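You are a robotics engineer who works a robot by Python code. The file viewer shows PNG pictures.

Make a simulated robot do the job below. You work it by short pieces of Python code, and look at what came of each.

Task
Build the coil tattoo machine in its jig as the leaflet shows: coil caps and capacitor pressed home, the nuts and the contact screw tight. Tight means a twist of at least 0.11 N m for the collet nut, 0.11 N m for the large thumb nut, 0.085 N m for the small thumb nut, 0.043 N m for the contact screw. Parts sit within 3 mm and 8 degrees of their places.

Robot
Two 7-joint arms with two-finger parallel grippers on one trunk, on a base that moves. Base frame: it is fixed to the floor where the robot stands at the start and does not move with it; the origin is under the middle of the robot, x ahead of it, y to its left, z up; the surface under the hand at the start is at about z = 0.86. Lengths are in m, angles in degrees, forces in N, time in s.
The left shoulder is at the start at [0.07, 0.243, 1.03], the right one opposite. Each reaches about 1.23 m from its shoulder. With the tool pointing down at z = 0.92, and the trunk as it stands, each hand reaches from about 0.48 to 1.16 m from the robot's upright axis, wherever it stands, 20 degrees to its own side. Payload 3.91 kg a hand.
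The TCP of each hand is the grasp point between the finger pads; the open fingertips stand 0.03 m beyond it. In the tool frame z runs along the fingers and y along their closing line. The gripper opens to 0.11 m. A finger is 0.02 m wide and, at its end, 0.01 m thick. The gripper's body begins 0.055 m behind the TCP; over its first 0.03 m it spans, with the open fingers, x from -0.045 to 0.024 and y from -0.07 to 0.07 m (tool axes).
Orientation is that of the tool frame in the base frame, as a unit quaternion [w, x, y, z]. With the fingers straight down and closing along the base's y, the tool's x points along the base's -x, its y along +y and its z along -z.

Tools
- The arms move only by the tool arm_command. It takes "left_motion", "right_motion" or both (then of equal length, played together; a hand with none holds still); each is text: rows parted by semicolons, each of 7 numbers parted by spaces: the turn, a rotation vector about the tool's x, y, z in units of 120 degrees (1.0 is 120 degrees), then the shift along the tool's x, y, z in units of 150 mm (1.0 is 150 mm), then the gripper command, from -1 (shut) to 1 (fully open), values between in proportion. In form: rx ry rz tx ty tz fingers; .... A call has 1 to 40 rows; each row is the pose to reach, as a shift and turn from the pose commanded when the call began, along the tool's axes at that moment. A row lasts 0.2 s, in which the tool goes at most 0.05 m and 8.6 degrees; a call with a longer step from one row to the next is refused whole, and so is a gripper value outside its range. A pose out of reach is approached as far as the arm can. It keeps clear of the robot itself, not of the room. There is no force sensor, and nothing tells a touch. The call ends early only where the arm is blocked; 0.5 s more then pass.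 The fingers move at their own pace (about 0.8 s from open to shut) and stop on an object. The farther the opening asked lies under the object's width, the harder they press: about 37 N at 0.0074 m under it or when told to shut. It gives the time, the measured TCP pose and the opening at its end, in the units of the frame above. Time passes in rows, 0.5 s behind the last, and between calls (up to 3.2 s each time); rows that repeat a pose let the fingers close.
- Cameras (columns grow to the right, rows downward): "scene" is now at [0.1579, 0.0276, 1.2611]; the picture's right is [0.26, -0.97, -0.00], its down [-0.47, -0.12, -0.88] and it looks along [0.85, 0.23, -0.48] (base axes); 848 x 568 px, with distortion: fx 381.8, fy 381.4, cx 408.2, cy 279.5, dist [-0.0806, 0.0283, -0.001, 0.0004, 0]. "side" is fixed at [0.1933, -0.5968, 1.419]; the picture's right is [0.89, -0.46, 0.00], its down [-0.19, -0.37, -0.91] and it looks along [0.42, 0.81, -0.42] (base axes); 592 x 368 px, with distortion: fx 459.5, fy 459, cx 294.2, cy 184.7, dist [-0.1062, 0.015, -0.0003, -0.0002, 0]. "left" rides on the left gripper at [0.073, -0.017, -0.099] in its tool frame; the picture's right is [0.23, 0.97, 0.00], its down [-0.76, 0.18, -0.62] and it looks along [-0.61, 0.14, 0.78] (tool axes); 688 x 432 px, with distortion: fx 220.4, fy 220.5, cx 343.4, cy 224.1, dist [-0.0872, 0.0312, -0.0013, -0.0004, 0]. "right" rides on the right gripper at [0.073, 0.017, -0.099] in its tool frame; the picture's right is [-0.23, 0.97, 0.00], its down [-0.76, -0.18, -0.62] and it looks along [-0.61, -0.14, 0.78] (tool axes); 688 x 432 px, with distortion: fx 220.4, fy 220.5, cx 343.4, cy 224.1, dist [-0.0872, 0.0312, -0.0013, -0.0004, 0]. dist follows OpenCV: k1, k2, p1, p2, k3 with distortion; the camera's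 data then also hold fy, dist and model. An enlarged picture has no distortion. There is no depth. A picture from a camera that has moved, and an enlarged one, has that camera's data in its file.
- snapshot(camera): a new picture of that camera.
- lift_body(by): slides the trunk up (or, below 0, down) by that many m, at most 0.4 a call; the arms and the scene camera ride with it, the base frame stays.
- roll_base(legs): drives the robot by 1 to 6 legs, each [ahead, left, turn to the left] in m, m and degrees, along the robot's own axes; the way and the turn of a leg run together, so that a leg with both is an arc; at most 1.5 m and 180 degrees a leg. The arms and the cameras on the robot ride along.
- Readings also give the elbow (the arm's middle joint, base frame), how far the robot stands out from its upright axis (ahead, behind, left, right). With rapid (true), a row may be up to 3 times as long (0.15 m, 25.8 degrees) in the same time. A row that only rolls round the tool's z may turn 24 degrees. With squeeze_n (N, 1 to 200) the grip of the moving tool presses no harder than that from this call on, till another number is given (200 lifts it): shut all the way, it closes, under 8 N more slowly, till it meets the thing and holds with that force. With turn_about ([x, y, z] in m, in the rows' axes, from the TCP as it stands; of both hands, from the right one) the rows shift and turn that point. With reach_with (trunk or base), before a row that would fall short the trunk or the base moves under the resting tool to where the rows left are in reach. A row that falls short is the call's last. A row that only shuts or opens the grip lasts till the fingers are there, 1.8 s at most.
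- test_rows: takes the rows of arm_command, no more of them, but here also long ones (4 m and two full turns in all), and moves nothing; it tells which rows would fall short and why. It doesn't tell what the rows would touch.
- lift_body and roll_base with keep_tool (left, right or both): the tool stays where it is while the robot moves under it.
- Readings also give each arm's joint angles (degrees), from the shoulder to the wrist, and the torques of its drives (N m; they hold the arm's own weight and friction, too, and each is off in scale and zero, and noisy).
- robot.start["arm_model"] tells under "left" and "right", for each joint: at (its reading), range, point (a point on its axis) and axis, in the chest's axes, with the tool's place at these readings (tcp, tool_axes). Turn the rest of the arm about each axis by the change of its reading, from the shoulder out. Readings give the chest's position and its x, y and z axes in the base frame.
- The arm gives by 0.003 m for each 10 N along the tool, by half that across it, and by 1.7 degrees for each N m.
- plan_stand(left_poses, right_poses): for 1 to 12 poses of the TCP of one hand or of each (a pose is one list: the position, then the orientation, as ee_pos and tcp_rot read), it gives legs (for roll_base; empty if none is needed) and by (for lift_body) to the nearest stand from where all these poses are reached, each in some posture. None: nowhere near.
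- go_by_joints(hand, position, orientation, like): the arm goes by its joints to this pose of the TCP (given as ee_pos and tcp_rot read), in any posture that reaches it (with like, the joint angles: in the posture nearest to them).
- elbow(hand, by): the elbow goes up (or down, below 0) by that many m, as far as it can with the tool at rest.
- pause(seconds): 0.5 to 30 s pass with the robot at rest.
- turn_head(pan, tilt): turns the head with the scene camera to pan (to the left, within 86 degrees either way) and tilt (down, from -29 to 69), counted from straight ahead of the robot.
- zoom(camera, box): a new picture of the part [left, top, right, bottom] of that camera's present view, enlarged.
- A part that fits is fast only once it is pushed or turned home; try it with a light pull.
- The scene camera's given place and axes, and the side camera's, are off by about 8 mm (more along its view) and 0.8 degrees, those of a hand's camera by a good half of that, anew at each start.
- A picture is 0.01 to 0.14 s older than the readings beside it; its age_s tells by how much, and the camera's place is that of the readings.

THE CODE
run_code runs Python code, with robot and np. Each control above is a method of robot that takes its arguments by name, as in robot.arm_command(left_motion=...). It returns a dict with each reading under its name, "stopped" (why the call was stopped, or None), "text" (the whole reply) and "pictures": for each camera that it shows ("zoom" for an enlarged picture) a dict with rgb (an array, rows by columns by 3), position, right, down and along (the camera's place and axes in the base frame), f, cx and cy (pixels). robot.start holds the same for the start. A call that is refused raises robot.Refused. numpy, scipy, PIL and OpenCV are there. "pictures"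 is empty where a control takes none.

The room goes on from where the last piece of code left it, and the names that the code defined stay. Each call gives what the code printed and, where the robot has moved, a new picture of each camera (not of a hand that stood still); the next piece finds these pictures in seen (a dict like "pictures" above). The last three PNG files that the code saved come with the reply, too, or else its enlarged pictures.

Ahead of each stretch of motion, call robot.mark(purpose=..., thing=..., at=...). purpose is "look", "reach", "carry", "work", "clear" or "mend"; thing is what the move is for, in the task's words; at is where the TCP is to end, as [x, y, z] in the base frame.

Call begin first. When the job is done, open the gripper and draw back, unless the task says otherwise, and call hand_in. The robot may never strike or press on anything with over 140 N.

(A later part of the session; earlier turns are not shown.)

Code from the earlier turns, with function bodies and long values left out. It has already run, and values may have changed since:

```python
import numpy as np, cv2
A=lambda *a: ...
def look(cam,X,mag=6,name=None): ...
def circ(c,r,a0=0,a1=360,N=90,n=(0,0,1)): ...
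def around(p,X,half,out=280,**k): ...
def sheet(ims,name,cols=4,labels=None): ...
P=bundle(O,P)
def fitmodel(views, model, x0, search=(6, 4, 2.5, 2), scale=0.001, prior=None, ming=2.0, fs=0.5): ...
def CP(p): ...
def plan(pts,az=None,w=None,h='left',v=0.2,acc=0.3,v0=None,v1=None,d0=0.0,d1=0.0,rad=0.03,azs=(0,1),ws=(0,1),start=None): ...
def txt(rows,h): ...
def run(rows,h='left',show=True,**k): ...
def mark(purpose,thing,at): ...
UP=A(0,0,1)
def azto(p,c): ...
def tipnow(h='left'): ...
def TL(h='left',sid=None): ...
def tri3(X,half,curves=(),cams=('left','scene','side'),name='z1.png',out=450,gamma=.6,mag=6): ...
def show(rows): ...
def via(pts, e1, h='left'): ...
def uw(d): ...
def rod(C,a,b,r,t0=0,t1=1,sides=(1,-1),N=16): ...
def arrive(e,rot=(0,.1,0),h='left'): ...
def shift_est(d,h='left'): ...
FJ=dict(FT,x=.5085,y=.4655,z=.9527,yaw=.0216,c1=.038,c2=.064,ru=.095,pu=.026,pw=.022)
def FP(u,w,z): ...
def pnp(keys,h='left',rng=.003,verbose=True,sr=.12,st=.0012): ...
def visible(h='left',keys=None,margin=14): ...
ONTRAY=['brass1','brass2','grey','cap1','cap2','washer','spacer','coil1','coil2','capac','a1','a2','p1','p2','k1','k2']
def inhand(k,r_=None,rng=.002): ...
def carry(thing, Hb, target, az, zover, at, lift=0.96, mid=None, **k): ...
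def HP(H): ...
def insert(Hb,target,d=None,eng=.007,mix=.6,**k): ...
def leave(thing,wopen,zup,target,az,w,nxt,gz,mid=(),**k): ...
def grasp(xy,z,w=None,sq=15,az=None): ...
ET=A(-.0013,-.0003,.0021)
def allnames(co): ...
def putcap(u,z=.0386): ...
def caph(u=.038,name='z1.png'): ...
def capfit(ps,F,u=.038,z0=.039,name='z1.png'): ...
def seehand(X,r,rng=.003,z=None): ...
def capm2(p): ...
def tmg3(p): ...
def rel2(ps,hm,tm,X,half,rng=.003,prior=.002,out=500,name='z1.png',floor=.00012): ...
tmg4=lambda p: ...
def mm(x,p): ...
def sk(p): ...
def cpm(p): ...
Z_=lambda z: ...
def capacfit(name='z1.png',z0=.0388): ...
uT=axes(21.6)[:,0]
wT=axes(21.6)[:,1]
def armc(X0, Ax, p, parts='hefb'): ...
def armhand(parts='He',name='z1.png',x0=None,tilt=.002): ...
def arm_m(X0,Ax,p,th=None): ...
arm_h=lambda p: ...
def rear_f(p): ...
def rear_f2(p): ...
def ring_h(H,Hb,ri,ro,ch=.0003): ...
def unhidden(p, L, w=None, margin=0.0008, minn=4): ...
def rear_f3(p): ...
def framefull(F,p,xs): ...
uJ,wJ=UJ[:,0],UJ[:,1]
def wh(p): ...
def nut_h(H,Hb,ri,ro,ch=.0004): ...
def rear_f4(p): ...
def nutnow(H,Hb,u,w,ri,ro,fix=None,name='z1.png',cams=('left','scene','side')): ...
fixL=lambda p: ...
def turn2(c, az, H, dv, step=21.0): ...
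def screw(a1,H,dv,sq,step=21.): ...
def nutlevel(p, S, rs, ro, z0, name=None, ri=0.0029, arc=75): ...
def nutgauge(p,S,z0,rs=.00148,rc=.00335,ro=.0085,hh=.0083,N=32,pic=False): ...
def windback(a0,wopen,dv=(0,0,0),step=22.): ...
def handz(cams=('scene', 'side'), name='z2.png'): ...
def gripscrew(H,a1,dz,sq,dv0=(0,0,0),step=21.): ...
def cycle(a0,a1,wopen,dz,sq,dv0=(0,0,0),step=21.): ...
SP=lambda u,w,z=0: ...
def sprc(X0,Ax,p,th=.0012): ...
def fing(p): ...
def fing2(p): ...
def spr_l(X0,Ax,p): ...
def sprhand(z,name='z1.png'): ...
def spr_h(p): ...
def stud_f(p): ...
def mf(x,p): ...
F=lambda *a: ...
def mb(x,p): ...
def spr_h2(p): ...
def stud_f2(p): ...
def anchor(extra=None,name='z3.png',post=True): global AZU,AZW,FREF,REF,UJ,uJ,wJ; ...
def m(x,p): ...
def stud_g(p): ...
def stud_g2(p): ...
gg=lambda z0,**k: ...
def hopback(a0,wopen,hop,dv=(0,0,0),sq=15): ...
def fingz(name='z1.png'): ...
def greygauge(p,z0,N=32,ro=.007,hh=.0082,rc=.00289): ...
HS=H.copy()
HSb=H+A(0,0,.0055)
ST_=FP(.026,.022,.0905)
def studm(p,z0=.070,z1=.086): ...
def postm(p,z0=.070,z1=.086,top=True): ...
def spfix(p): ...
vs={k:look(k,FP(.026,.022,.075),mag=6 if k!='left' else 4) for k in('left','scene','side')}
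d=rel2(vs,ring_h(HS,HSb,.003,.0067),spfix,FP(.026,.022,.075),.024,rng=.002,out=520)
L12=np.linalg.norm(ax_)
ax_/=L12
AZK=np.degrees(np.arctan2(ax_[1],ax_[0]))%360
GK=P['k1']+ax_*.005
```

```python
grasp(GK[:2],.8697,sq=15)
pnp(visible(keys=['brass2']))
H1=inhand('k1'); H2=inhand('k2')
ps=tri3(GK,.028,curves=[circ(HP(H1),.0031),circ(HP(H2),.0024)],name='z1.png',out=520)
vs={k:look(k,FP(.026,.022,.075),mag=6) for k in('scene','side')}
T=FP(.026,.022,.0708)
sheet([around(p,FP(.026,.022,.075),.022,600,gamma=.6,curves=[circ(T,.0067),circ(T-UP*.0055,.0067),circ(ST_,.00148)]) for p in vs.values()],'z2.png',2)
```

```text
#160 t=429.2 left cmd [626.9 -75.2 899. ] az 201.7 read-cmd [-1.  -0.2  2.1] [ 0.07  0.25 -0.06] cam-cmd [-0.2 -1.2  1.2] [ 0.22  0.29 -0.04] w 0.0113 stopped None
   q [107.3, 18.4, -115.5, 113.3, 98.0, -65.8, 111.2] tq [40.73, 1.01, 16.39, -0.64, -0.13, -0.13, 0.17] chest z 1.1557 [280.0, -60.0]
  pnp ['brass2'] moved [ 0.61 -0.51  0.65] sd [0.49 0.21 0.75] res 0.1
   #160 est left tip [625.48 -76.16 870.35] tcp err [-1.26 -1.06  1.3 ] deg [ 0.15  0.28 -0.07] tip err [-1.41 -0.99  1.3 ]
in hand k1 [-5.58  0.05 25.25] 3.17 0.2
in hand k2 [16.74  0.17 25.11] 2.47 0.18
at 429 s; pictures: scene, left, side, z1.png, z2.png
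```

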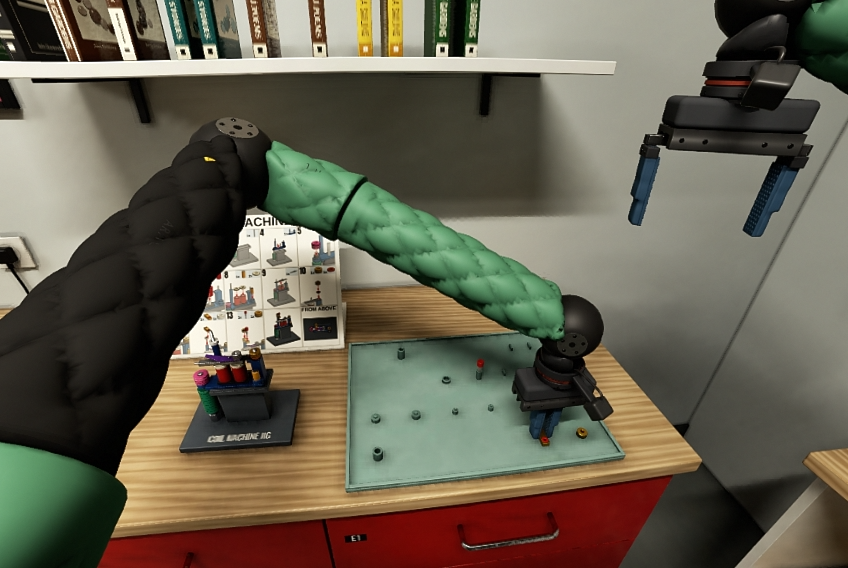

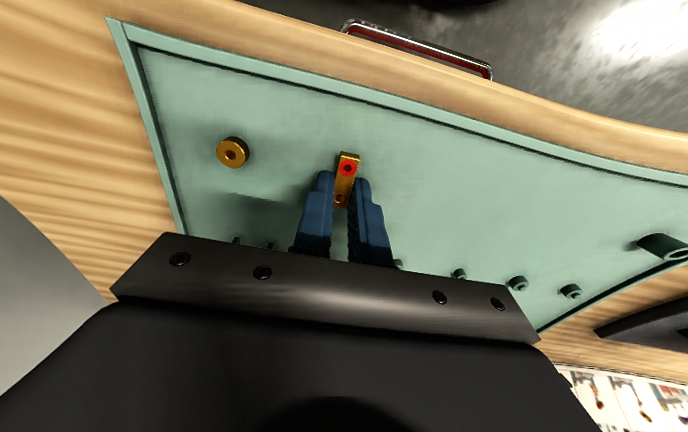

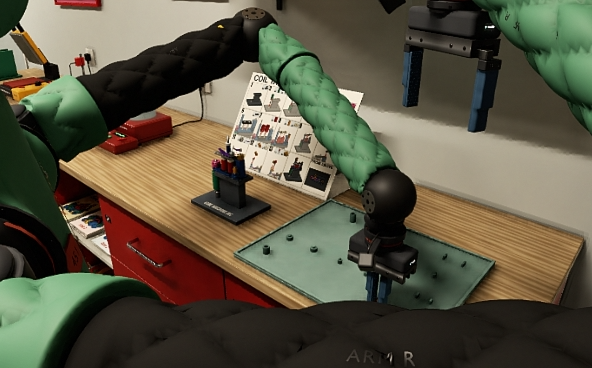

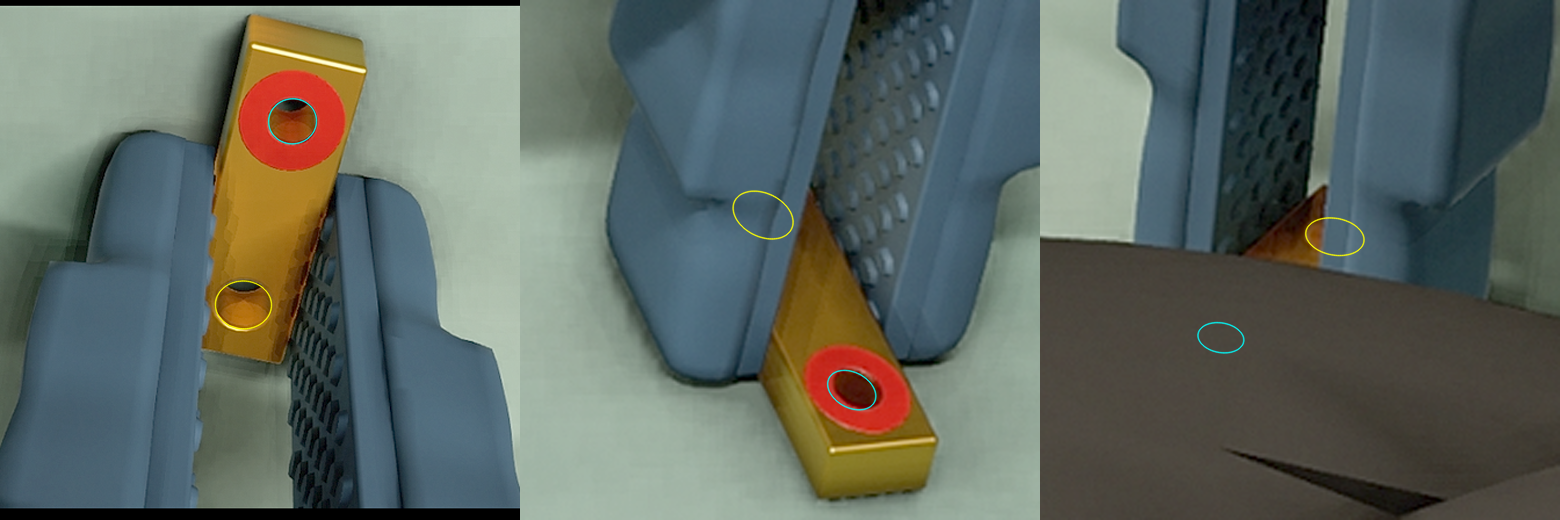

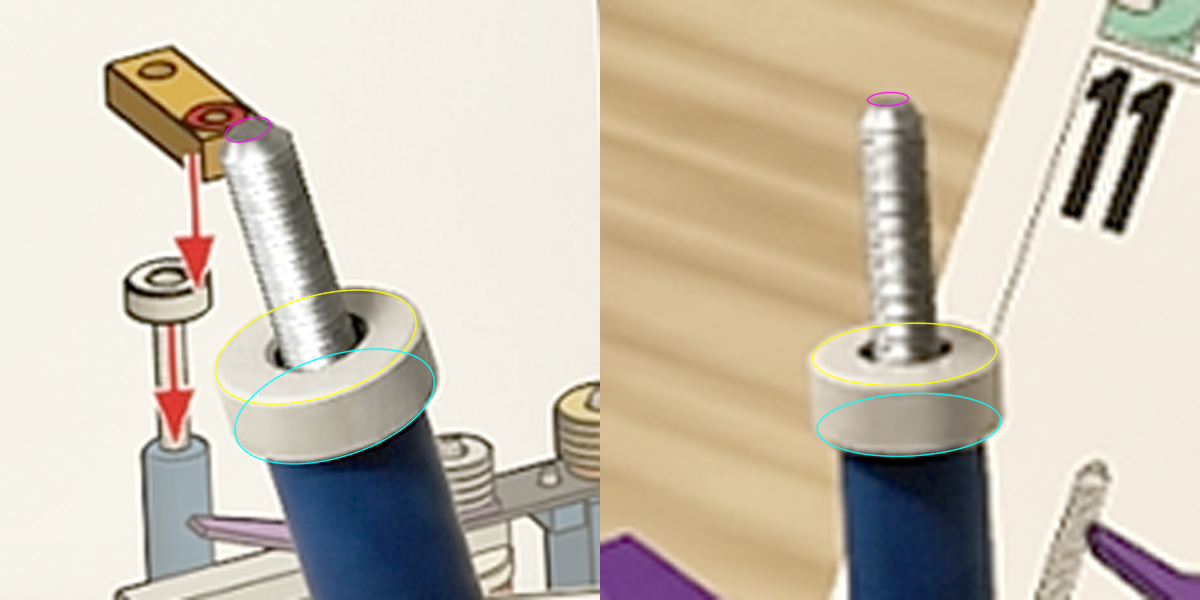

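```python
HK=A(-.0054,.00005,.0250); HK2=A(.0167,.00017,.0249); HKb=HK+A(0,0,.0073)
for k in('k1','k2'): ONTRAY.remove(k)
carry('contact arm',HKb,FP(.026,.022,.094),202.0,.102,FP(.026,.022,.0708),lift=.97)
def armbox(K1,K2,p,th=.0073,hw=.0055,e1=.0071,e2=.0069):
    a=(K2-K1); a/=np.linalg.norm(a); b=np.cross(UP,a); b/=np.linalg.norm(b); n=np.cross(a,b); C=CP(p); ch=.00015
    c=lambda s,t,z: (K2+a*(e2-ch) if s>0 else K1-a*(e1-ch))+b*t*(hw-ch)-n*(ch if z==0 else th-ch)
    ln=lambda X,Y,N=16: X+np.outer(np.linspace(.08,.92,N),Y-X)
    L=[circ(K1-n*.0001,.0031,N=36,n=n),circ(K2+n*.0002,.0049,N=40,n=n),circ(K2+n*.0002,.0024,N=24,n=n)]
    for t in(1,-1):
        front=(C-c(1,t,0))@b*t>0
        L.append(ln(c(-1,t,1),c(1,t,1),30) if front else ln(c(-1,t,0),c(1,t,0),30))
    for s in(1,-1):
        front=(C-c(s,0,0))@a*s>0
        L.append(ln(c(s,-1,1),c(s,1,1),10) if front else ln(c(s,-1,0),c(s,1,0),10))
    for s in(1,-1):
        for t in(1,-1):
            if ((C-c(s,t,0))@a*s>0)!=((C-c(s,t,0))@b*t>0): L.append(ln(c(s,t,0),c(s,t,1),8))
    return L
armh=lambda p: unhidden(p,armbox(HP(HK),HP(HK2),p))
def postm2(p):
    T=FP(.026,.022,.0708)
    L=rod(CP(p),FP(.026,.022,.073),FP(.026,.022,.086),.00245,N=14)+rod(CP(p),FP(.026,.022,.056),FP(.026,.022,.063),.0055,N=10)
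    return unhidden(p,L)
ps=tri3(FP(.026,.014,.088),.03,curves=lambda p: armh(p)+postm2(p)+[circ(ST_,.00148)],name='z2.png',out=520)
```

```text
21 [548,-83,875] [548,-83,886] [548,-83,906] [547,-83,938] [523,-77,967] [488,-68,981] [450,-59,990] [413,-50,998] [375,-40,1006] [338,-31,1015] [300,-22,1023] [263,-13,1031] [226,-4,1039] [188,5,1047] [150,13,1054] [111,18,1058] [77,18,1057] [55,18,1057] [42,18,1056] [31,18,1053] [27,18,1048]
#161 t=434.6 left cmd [ 533.7  447.5 1078.5] az 202.0 read-cmd [ 0.1 -1.1  2. ] [-0.04  0.23  0.26] cam-cmd [-1.4 -0.8  0.7] [0.01 0.32 0.08] w 0.0113 stopped None
   q [129.3, 83.2, -116.3, 129.7, 101.4, -96.9, 68.3] tq [15.13, -21.3, 15.9, -0.96, -0.02, -0.1, 0.17] chest z 1.1585 [240.0, -100.0]
at 435 s; pictures: scene, left, side, z2.png
```

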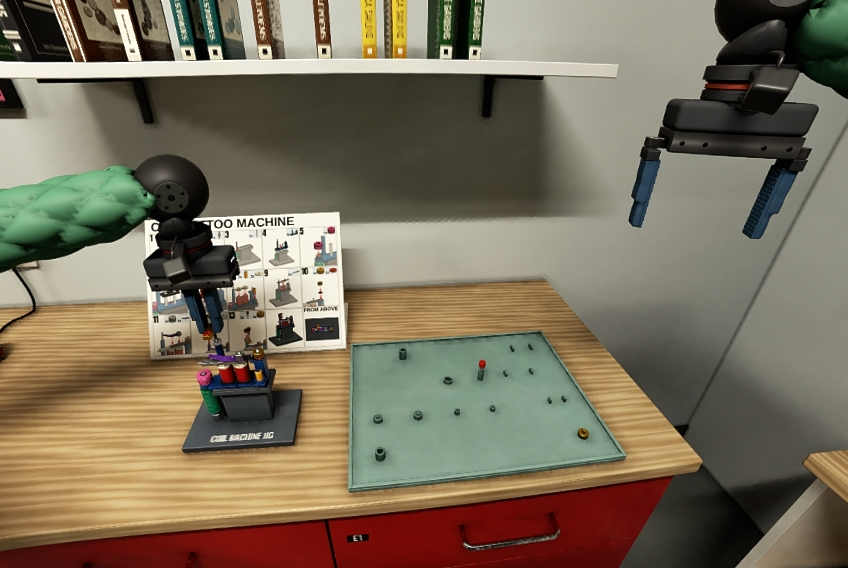

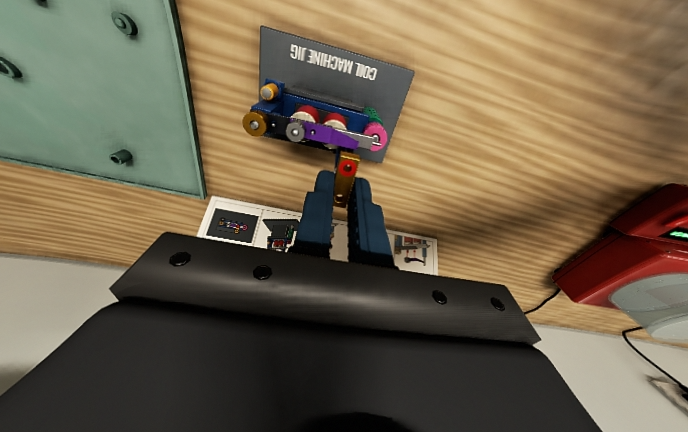

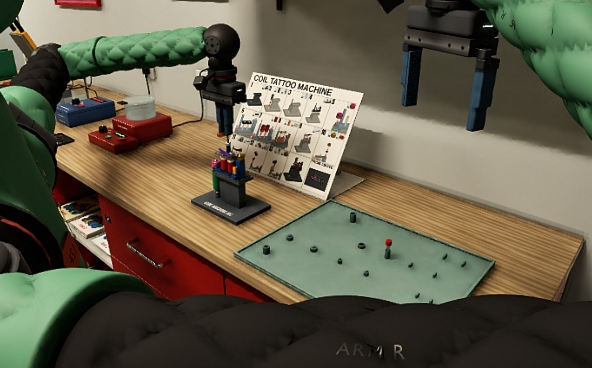

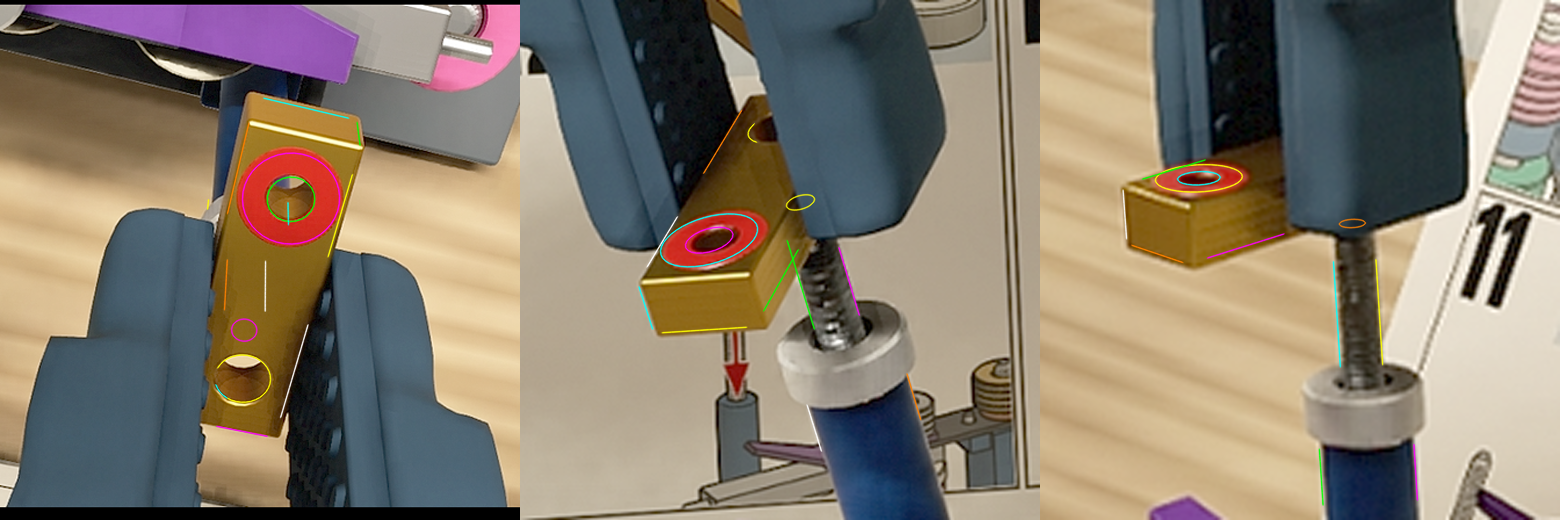

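```python
vs={k:look(k,FP(.026,.012,.085),mag=6 if k!='left' else 3.5) for k in('left','scene','side')}
def armbox(K1,K2,p,th=.0073,hw=.0055,e1=.0071,e2=.0069,rr=.0052,keep=None):
    a=(K2-K1); a=a/np.linalg.norm(a); b=np.cross(UP,a); b/=np.linalg.norm(b); n=np.cross(a,b); C=CP(p); ch=.00012
    c=lambda s,t,z: (K2+a*(e2-ch) if s>0 else K1-a*(e1-ch))+b*t*(hw-ch)-n*(ch if z==0 else th-ch)
    ln=lambda X,Y,N=16: X+np.outer(np.linspace(.08,.92,N),Y-X)
    L=[circ(K1-n*.0001,.0031,N=36,n=n),circ(K2+n*.0001,rr,N=40,n=n),circ(K2+n*.0001,.0024,N=24,n=n)]
    for t in(1,-1):
        front=(C-c(1,t,0))@b*t>0
        L.append(ln(c(-1,t,1),c(1,t,1),30) if front else ln(c(-1,t,0),c(1,t,0),30))
    for s in(1,-1):
        front=(C-c(s,0,0))@a*s>0
        L.append(ln(c(s,-1,1),c(s,1,1),10) if front else ln(c(s,-1,0),c(s,1,0),10))
    for s in(1,-1):
        for t in(1,-1):
            on=((C-c(s,t,0))@a*s>0)!=((C-c(s,t,0))@b*t>0)
            if keep is not None or on: L.append(ln(c(s,t,0),c(s,t,1),8)+(0 if on else 1e-9))
    return L
def vismask(p,L):
    # per point visibility, for use inside fits
    out=[]
    for c in L:
        g=unhidden(p,[c],minn=3); m=np.zeros(len(c),bool)
        for s in g:
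            for q in s: m|=(np.abs(c-q).sum(1)<1e-9)
        out.append(m)
    return out
MK={c:vismask(p,armbox(HP(HK),HP(HK2),p)) for c,p in vs.items()}
def longest(c,m):
    idx=np.where(m)[0]; return [c[g] for g in np.split(idx,np.where(np.diff(idx)>1)[0]+1) if len(g)>=3]
def m(x,p):
    o=A(x[:3]) if p['cam']!='left' else A(x[8],x[9],x[10]); K1=HP(HK)+o; K2=K1+(HP(HK2)-HP(HK))/np.linalg.norm(HK2-HK)*x[11]
    L=armbox(K1,K2,p,*x[3:8]); return sum([longest(c,k) for c,k in zip(L,MK[p['cam']])],[])
x,e=fitmodel(list(vs.values()),m,[0,0,0,.0077,.0057,.0073,.0073,.0052,0,0,0,.022],search=(6,4,2.5,2),prior=[.002]*3+[.001]*5+[.001]*3+[.0003])
print((x*1e3).round(2),e,uw(x[:3]),uw(x[8:11]))
sheet([around(p,FP(.026,.010,.092),.026,520,gamma=.6,curves=m(x,p)) for p in vs.values()],'z1.png',3)
```

```text
[-0.15 -0.99  0.38  7.87  5.95  6.93  6.84  5.31 -0.53 -0.52  1.19 22.06] [(0.23, 1.0), (0.27, 1.0), (0.19, 1.0)] [ 0.87 -0.49  0.38] [ 0.3  -0.68  1.19]
at 435 s; pictures: z1.png
```

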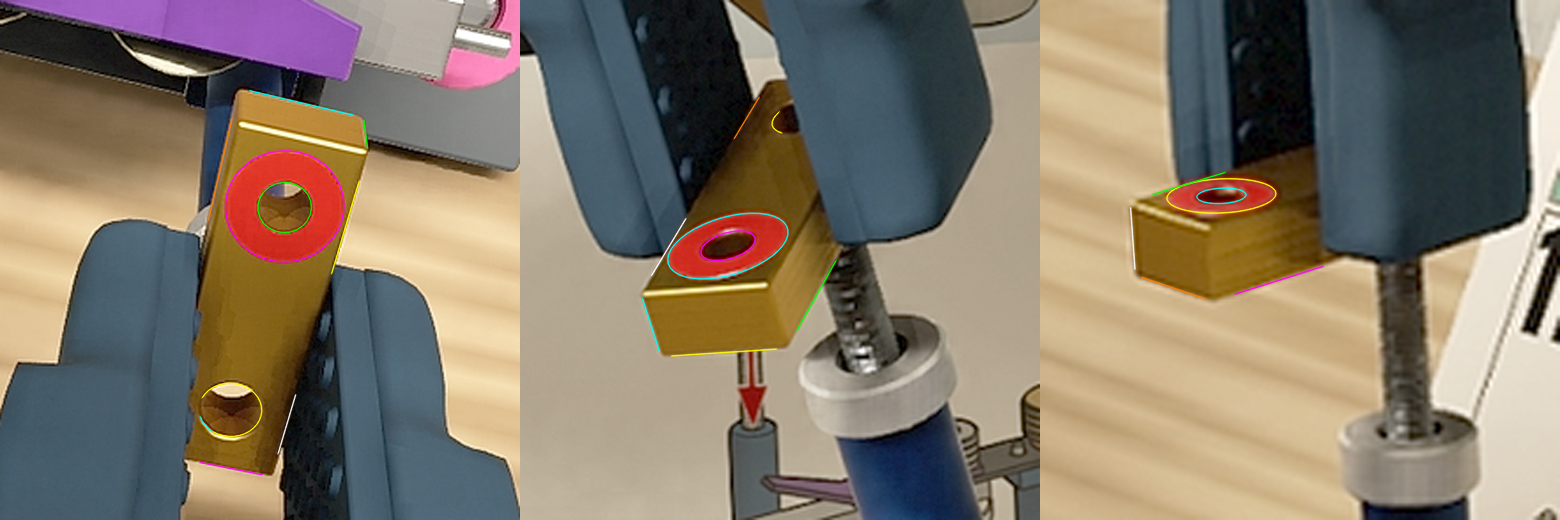

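```python
R_,t_=TL(); oh=x[8:11]@R_; dirk=(HK2-HK)/np.linalg.norm(HK2-HK); HK=HK+oh; HK2=HK+dirk*.022; HKb=HK+A(0,0,.0079); print(HK*1e3,HK2*1e3)
AD=dict(th=.0079,hw=.00595,e1=.00693,e2=.0069,rr=.0053)
armh=lambda p: unhidden(p,armbox(HP(HK),HP(HK2),p,**AD))
def postm2(p):
    T=FP(.026,.022,.0708); az=azto(p,T)
    L=rod(CP(p),FP(.026,.022,.074),FP(.026,.022,.085),.00245,N=14)+rod(CP(p),FP(.026,.022,.056),FP(.026,.022,.063),.0055,N=10)+[circ(T-UP*.0053,.0066,az-50,az+50,20)]
    return unhidden(p,L)
d=rel2({k:vs[k] for k in('scene','side')},armh,postm2,FP(.026,.012,.085),.028,rng=.002,out=600)
print('hole bottom - stud top',uw(HP(HKb)+d-ST_))
```

```text
[-4.7143 -0.238  23.8072] [17.2852 -0.1185 23.7077]
   scene held [0.76 0.55] rms 0.26 inl 0.79 fixed [0.09 0.05] rms 0.26 inl 0.78 resid [ 0.01 -0.07]
   side held [0.46 0.89] rms 0.23 inl 0.83 fixed [0.11 0.03] rms 0.27 inl 0.78 resid [-0.05  0.08]
   rel [ 0.53  0.03 -0.71] sd [0.29 0.35 0.24]
hole bottom - stud top [ 0.83 -0.65  3.38]
at 435 s; pictures: z1.png
```

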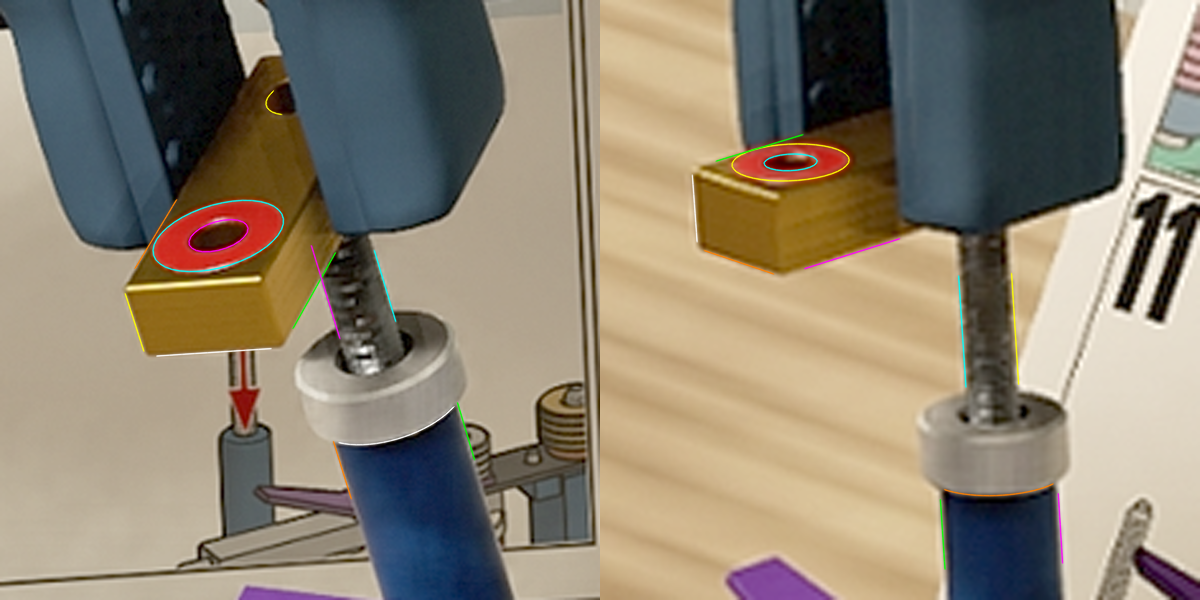

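```python
mark('carry','contact arm',FP(.026,.0173,.0708+.0317))
insert(HKb,FP(.026,.0222,.0710),d=d,eng=.008,v=.04)
def spfix(p):
    L=rod(CP(p),FP(.026,.022,.081),FP(.026,.022,.087),.00245,N=10)+rod(CP(p),FP(.026,.022,.056),FP(.026,.022,.063),.0055,N=10)+[circ(ST_,.00148,N=20)]
    if p['cam']=='left': L=[L[0],L[1],L[4]]
    return unhidden(p,L)
vs={k:look(k,FP(.026,.014,.075),mag=6 if k!='left' else 3.5) for k in('left','scene','side')}
d=rel2(vs,armh,spfix,FP(.026,.014,.075),.028,rng=.002,out=520)
print('arm bottom - spacer top',uw(HP(HKb)+d-FP(.026,.022,.0708)))
```

```text
#162 t=436.8 left cmd [ 534.1  448.4 1055. ] az 202.0 read-cmd [-1.7 -0.9  2.7] [-0.04  0.23  0.26] cam-cmd [-1.8 -0.   1.3] [-0.15  0.2   0.14] w 0.0113 stopped None
   q [127.2, 83.9, -116.8, 130.2, 99.3, -95.3, 68.0] tq [13.62, -20.56, 15.01, -0.26, -0.09, 0.08, 0.19] chest z 1.1586 [240.0, -100.0]
   left held [ 0.   -0.04] rms 0.33 inl 0.69 fixed [-1.18 -0.9 ] rms 0.44 inl 0.49 resid [-0.02  0.02]
   scene held [-0.88  0.18] rms 0.28 inl 0.77 fixed [ 0.18 -0.05] rms 0.35 inl 0.67 resid [0.3  1.16]
   side held [-0.93 -0.09] rms 0.21 inl 0.85 fixed [-0.22 -0.08] rms 0.25 inl 0.80 resid [0.07 1.27]
   rel [-1.26  0.12  1.04] sd [0.18 0.29 0.71]
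arm bottom - spacer top [-1.26  0.32  1.24]
at 437 s; pictures: scene, left, side, z1.png
```

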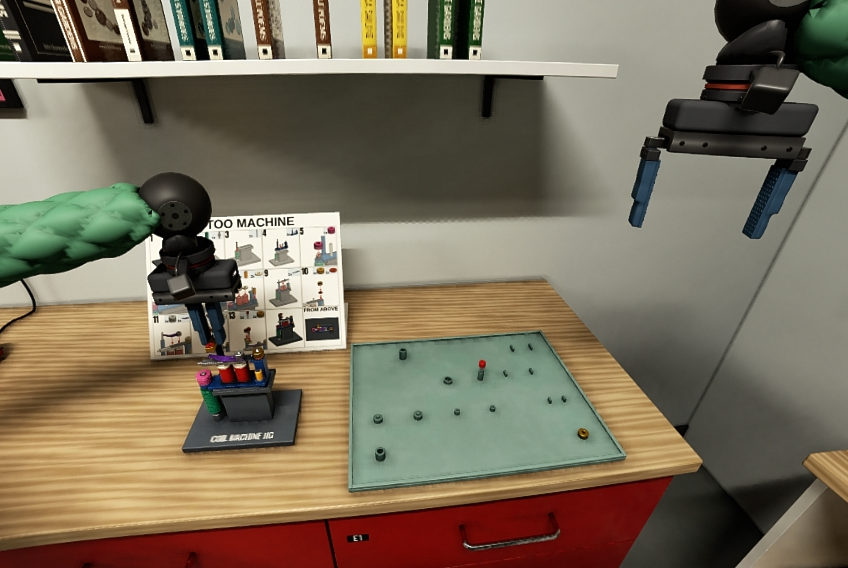

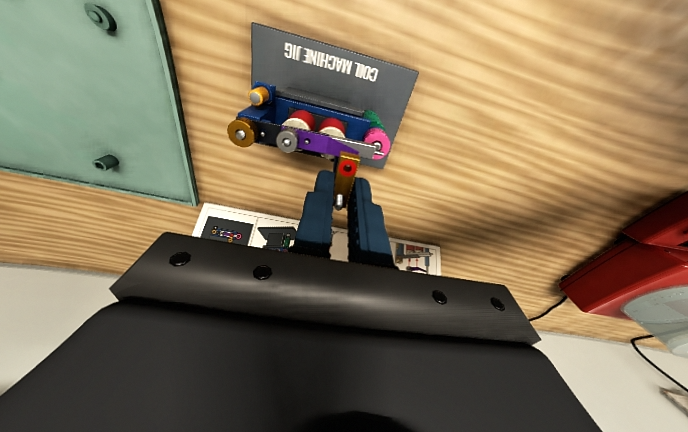

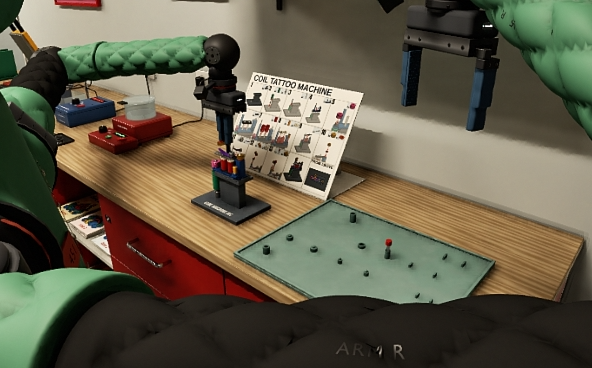

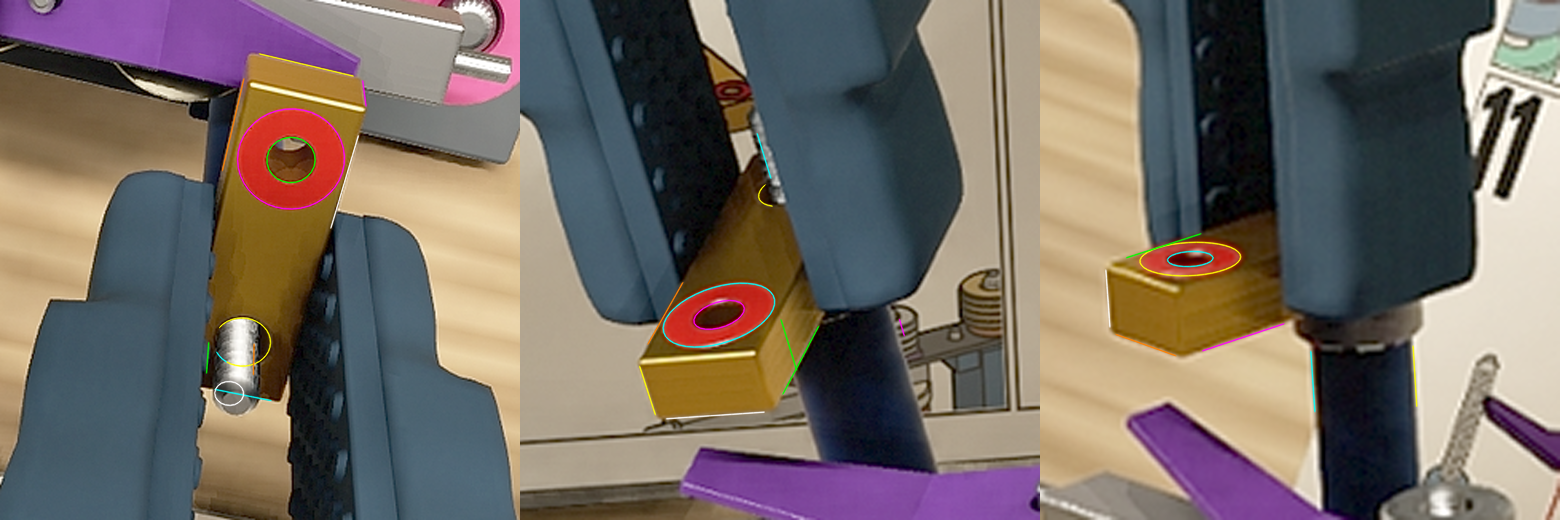

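```python
shift_est(-uJ*.0009)
leave('contact arm',.021,FJ['z']+.103,A(*P['brass2'][:2],P['brass2'][2]+.001),205,.029,'large thumb nut',P['brass2'][2]-.0058,mid=[FP(.14,.012,.103)])
pnp(visible()); print('tip-nut',((tipnow()-P['brass2'])*1e3).round(2))
ps=tri3(P['brass2'],.022,curves=[circ(P['brass2'],.0029),circ(P['brass2'],.0085)],name='z1.png',out=520)
vs={k:look(k,FP(.026,.012,.075),mag=6) for k in('scene','side')}
K1=FP(.026,.022,.0787); K2=FP(.026,0,.0787)
sheet([around(p,FP(.026,.012,.075),.028,700,gamma=.6,curves=armbox(K1,K2,p,**AD)+[circ(ST_,.00148)]) for p in vs.values()],'z2.png',2)
```

```text
23 [26,19,1031] [27,19,1046] [42,18,1055] [73,17,1055] [112,14,1055] [152,9,1052] [190,2,1048] [229,-6,1042] [267,-15,1037] [305,-23,1031] [344,-32,1025] [382,-40,1020] [420,-49,1014] [458,-57,1008] [497,-66,1003] [535,-74,997] [573,-83,989] [607,-90,971] [618,-93,936] [618,-93,909] [618,-93,892] [618,-93,881] [618,-93,875]
Traceback (most recent call last):
  File "code203", line 2, in <module>
    leave('contact arm',.021,FJ['z']+.103,A(*P['brass2'][:2],P['brass2'][2]+.001),205,.029,'large thumb nut',P['brass2'][2]-.0058,mid=[FP(.14,.012,.103)])
    ~~~~~^^^^^^^^^^^^^^^^^^^^^^^^^^^^^^^^^^^^^^^^^^^^^^^^^^^^^^^^^^^^^^^^^^^^^^^^^^^^^^^^^^^^^^^^^^^^^^^^^^^^^^^^^^^^^^^^^^^^^^^^^^^^^^^^^^^^^^^^^^^^^^^^^
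  File "code93", line 8, in leave
    t=robot.test_rows(left_motion=txt(rows,'left'))['text']; assert 'every row' in t,t
                                                                    ^^^^^^^^^^^^^^^^
AssertionError: left hand would fall short: row 17, 18 (row 17: the arm would meet the other arm; short by 0.017 m and 0.0 degrees; another posture of the arm reaches the last pose; with reach_with the robot looks for a place from which the rows are in reach)
at 438 s; pictures: scene, left, side
```

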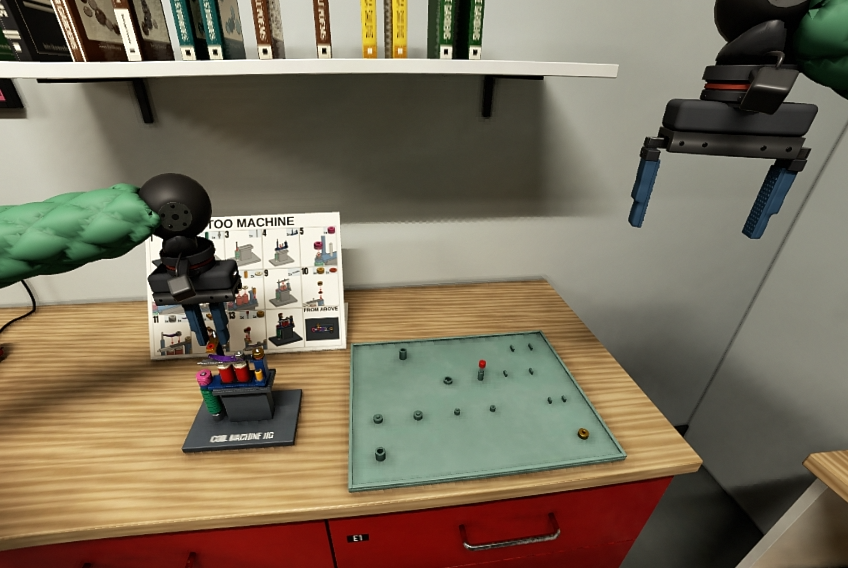

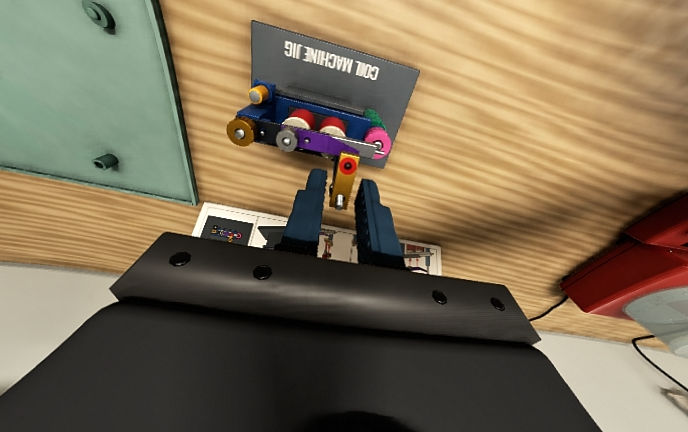

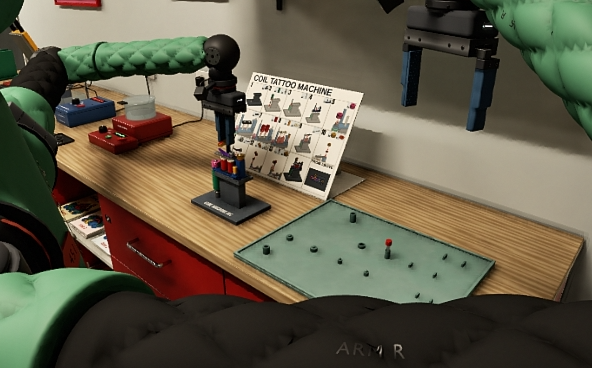

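```python
def armfit(cams=('scene','side'),x0=None,name='z1.png',hole=True,half=.026,mask=True,nut=False,out=520):
    vs={k:look(k,FP(.026,.010,.076),mag=6 if k!='left' else 3.5) for k in cams}
    def KK(x):
        a=np.radians(FJ['yaw']*1e3+180+x[3]*1e3); t=np.radians(x[4]*1e3)
        K1=FP(.026+x[0],.022+x[1],.0787+x[2]); return K1,K1+.022*A(np.cos(a)*np.cos(t),np.sin(a)*np.cos(t),-np.sin(t))
    x0=A([0,0,0,0,0]) if x0 is None else A(x0)
    MK={}
    for c,p in vs.items():
        L=armbox(*KK(x0),p,keep=1,**AD); M=vismask(p,L) if mask else [np.ones(len(q),bool) for q in L]
        K1,K2=KK(x0); a=(K2-K1)/.022
        for i,q in enumerate(L):
            if i==0 or i==2: M[i][:]=False
            if i>0 and nut: M[i]&=((q-K1)@a>.010)
        MK[c]=M
    def m(x,p):
        L=armbox(*KK(x),p,keep=1,**AD); return sum([longest(c,k) for c,k in zip(L,MK[p['cam']])],[])
    x,e=fitmodel(list(vs.values()),m,list(x0),search=(10,6,4,2.5,2),prior=[.0005,.0005,.0007,.01,.01])
    K1,K2=KK(x); print('arm K1',uw(K1-FP(.026,.022,.0787)),'K2',uw(K2-FP(.026,0,.0787)),'yaw(ccw) %.2f dip %.2f'%(x[3]*1e3,x[4]*1e3),e)
    sheet([around(p,FP(.026,.010,.076),half,out,gamma=.6,curves=m(x,p)) for p in vs.values()],name,3); return x,K1,K2
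xa,K1,K2=armfit()
ps=tri3(FP(.026,.012,.076),.028,name='z2.png',out=520)
a=tipnow(); b=A(*P['brass2'][:2],P['brass2'][2]+.001); zup=FJ['z']+.103
for zz in(.95,.93,.915):
    pts=[A(a[0],a[1],zup),FP(.14,.012,.103),A(*(b+(FP(.14,.012,.103)-b)*.25)[:2],zz+.012),A(b[0],b[1],zz),b]
    L=sum(np.linalg.norm(q-p) for p,q in zip([a]+pts,pts)); f0=(zup-a[2])/L
    rows=plan(via(pts,ET),az=205,w=.029,v0=.08,d0=.025,v1=.06,d1=.02,rad=[.012,.04,.04,.03],azs=(f0,.86),ws=(f0,.85))
    print(zz,robot.test_rows(left_motion=txt(rows,'left'))['text'][:200])
```

```text
arm K1 [-0.84 -0.43  1.61] K2 [-0.73 -0.04 -2.5 ] yaw(ccw) 0.28 dip 10.78 [(0.22, 1.0), (0.24, 1.0)]
0.95 every row is in reach
0.93 every row is in reach
0.915 every row is in reach
at 438 s; pictures: scene, side, z1.png, z2.png
```

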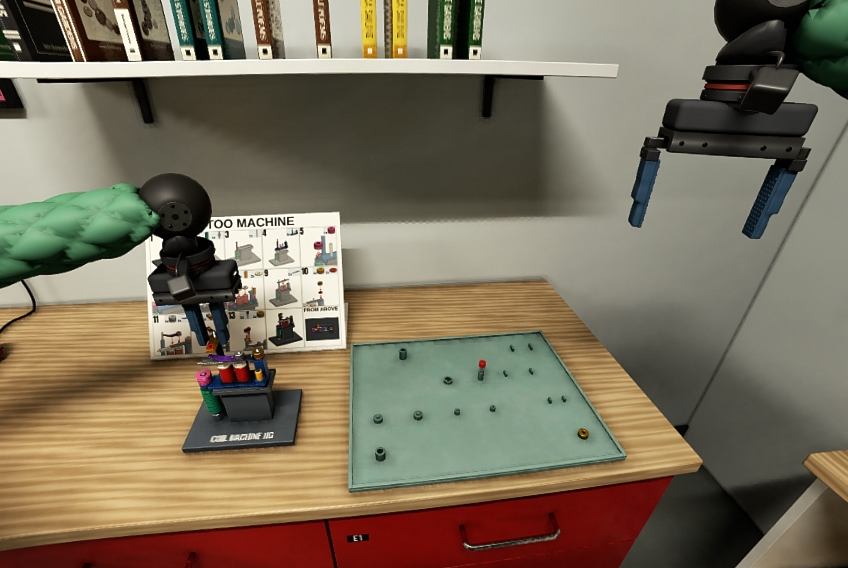

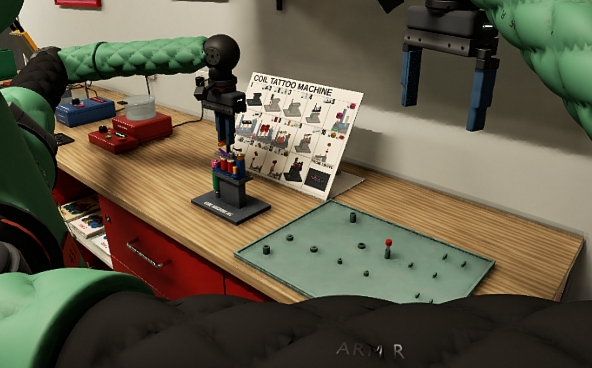

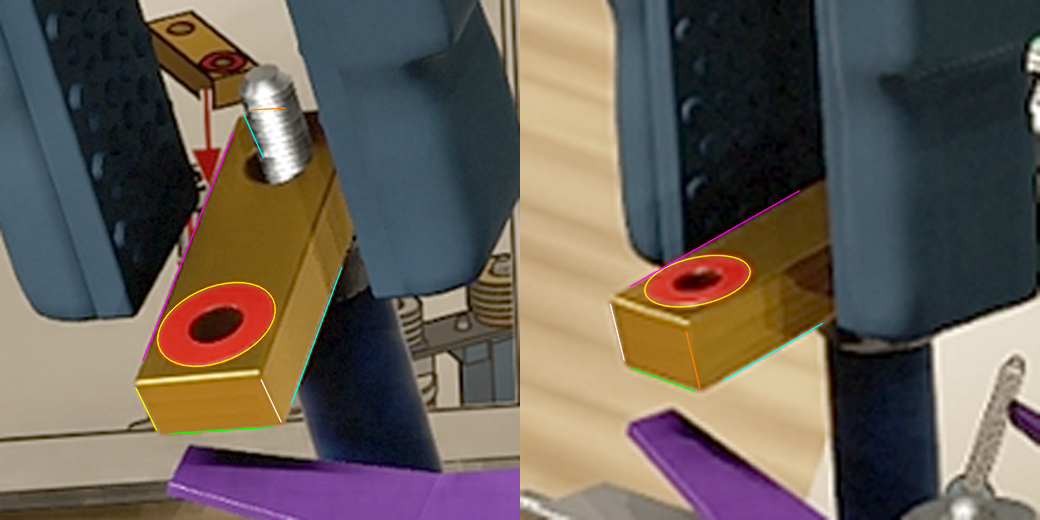

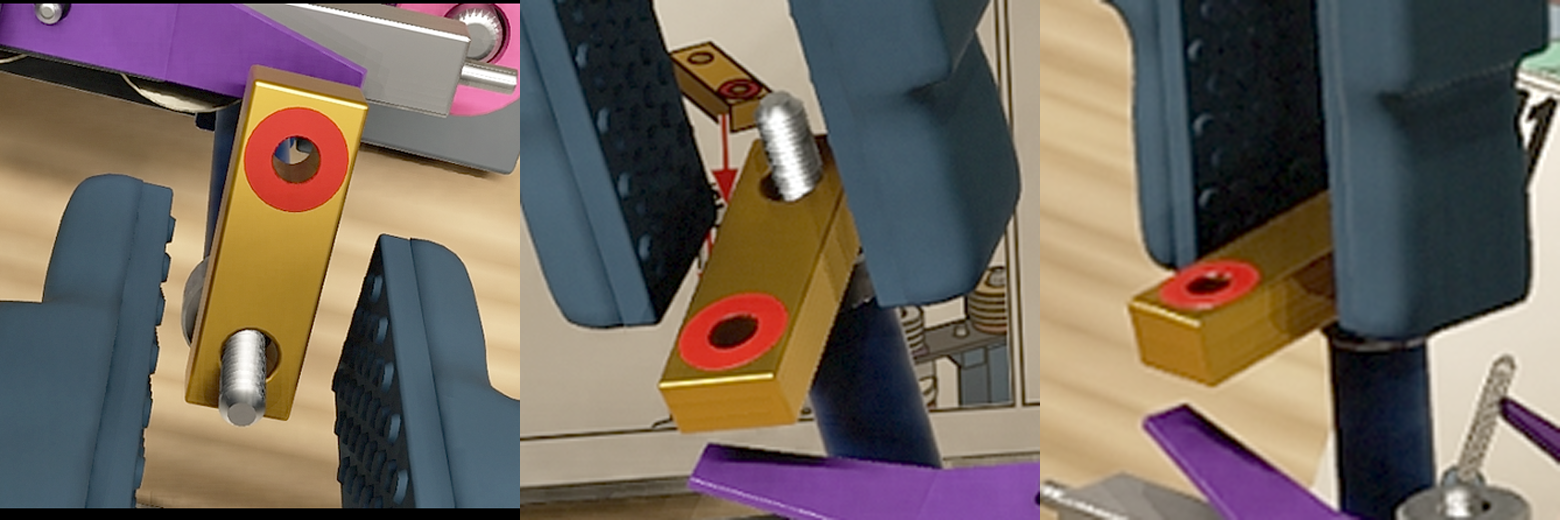

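```python
zz=.94
pts=[A(a[0],a[1],zup),FP(.14,.012,.103),A(*(b+(FP(.14,.012,.103)-b)*.25)[:2],zz+.018),A(b[0],b[1],zz),b]
L=sum(np.linalg.norm(q-p) for p,q in zip([a]+pts,pts)); f0=(zup-a[2])/L
rows=plan(via(pts,ET),az=205,w=.029,v0=.08,d0=.025,v1=.06,d1=.02,rad=[.012,.04,.06,.04],azs=(f0,.86),ws=(f0,.85)); show(rows)
t=robot.test_rows(left_motion=txt(rows,'left'))['text']; assert 'every row' in t,t
mark('reach','large thumb nut',A(b[0],b[1],P['brass2'][2]-.0053+.03))
run(rows); arrive(ET,(0,.1,0))
pnp(visible()); print('tip-nut',((tipnow()-P['brass2'])*1e3).round(2))
ps=tri3(P['brass2'],.022,curves=[circ(P['brass2'],.0029),circ(P['brass2'],.0085),circ(P['brass2']-UP*.0083,.0085)],name='z2.png',out=520)
xa,K1,K2=armfit(x0=xa,mask=False,out=600)
```

```text
22 [26,19,1031] [27,19,1046] [43,18,1055] [74,17,1055] [113,14,1055] [152,9,1050] [190,2,1041] [228,-6,1031] [266,-14,1021] [303,-23,1010] [341,-31,1000] [378,-39,990] [416,-48,979] [453,-56,969] [491,-64,960] [529,-73,952] [567,-81,945] [602,-89,931] [617,-92,909] [618,-93,893] [618,-93,881] [618,-93,875]
#164 t=443.5 left cmd [ 642.8 -144.1  904.7] az 205.0 read-cmd [-0.   0.1  1.9] [-0.11 -0.02  0.29] cam-cmd [-1.3  0.6  1.7] [-0.02  0.07  0.18] w 0.0295 stopped None
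   q [106.3, 11.8, -113.6, 106.6, 100.1, -66.5, 114.7] tq [41.11, 2.46, 16.96, -1.39, -0.09, -0.03, 0.16] chest z 1.1594 [280.0, -60.0]
  pnp ['brass2'] moved [ 0.11  0.82 -0.46] sd [0.36 0.28 0.75] res 0.1
   #164 est left tip [ 641.67 -143.61  876.36] tcp err [-1.13  0.52  1.64] deg [-0.06  0.03  0.24] tip err [-1.15  0.49  1.64]
tip-nut [0.15 0.79 0.54]
arm K1 [ 1.86 -2.87  2.59] K2 [ 2.59 -2.57 -0.98] yaw(ccw) 1.93 dip 9.34 [(0.64, 0.07), (0.25, 1.0)]
at 444 s; pictures: scene, left, side, z2.png, z1.png
```

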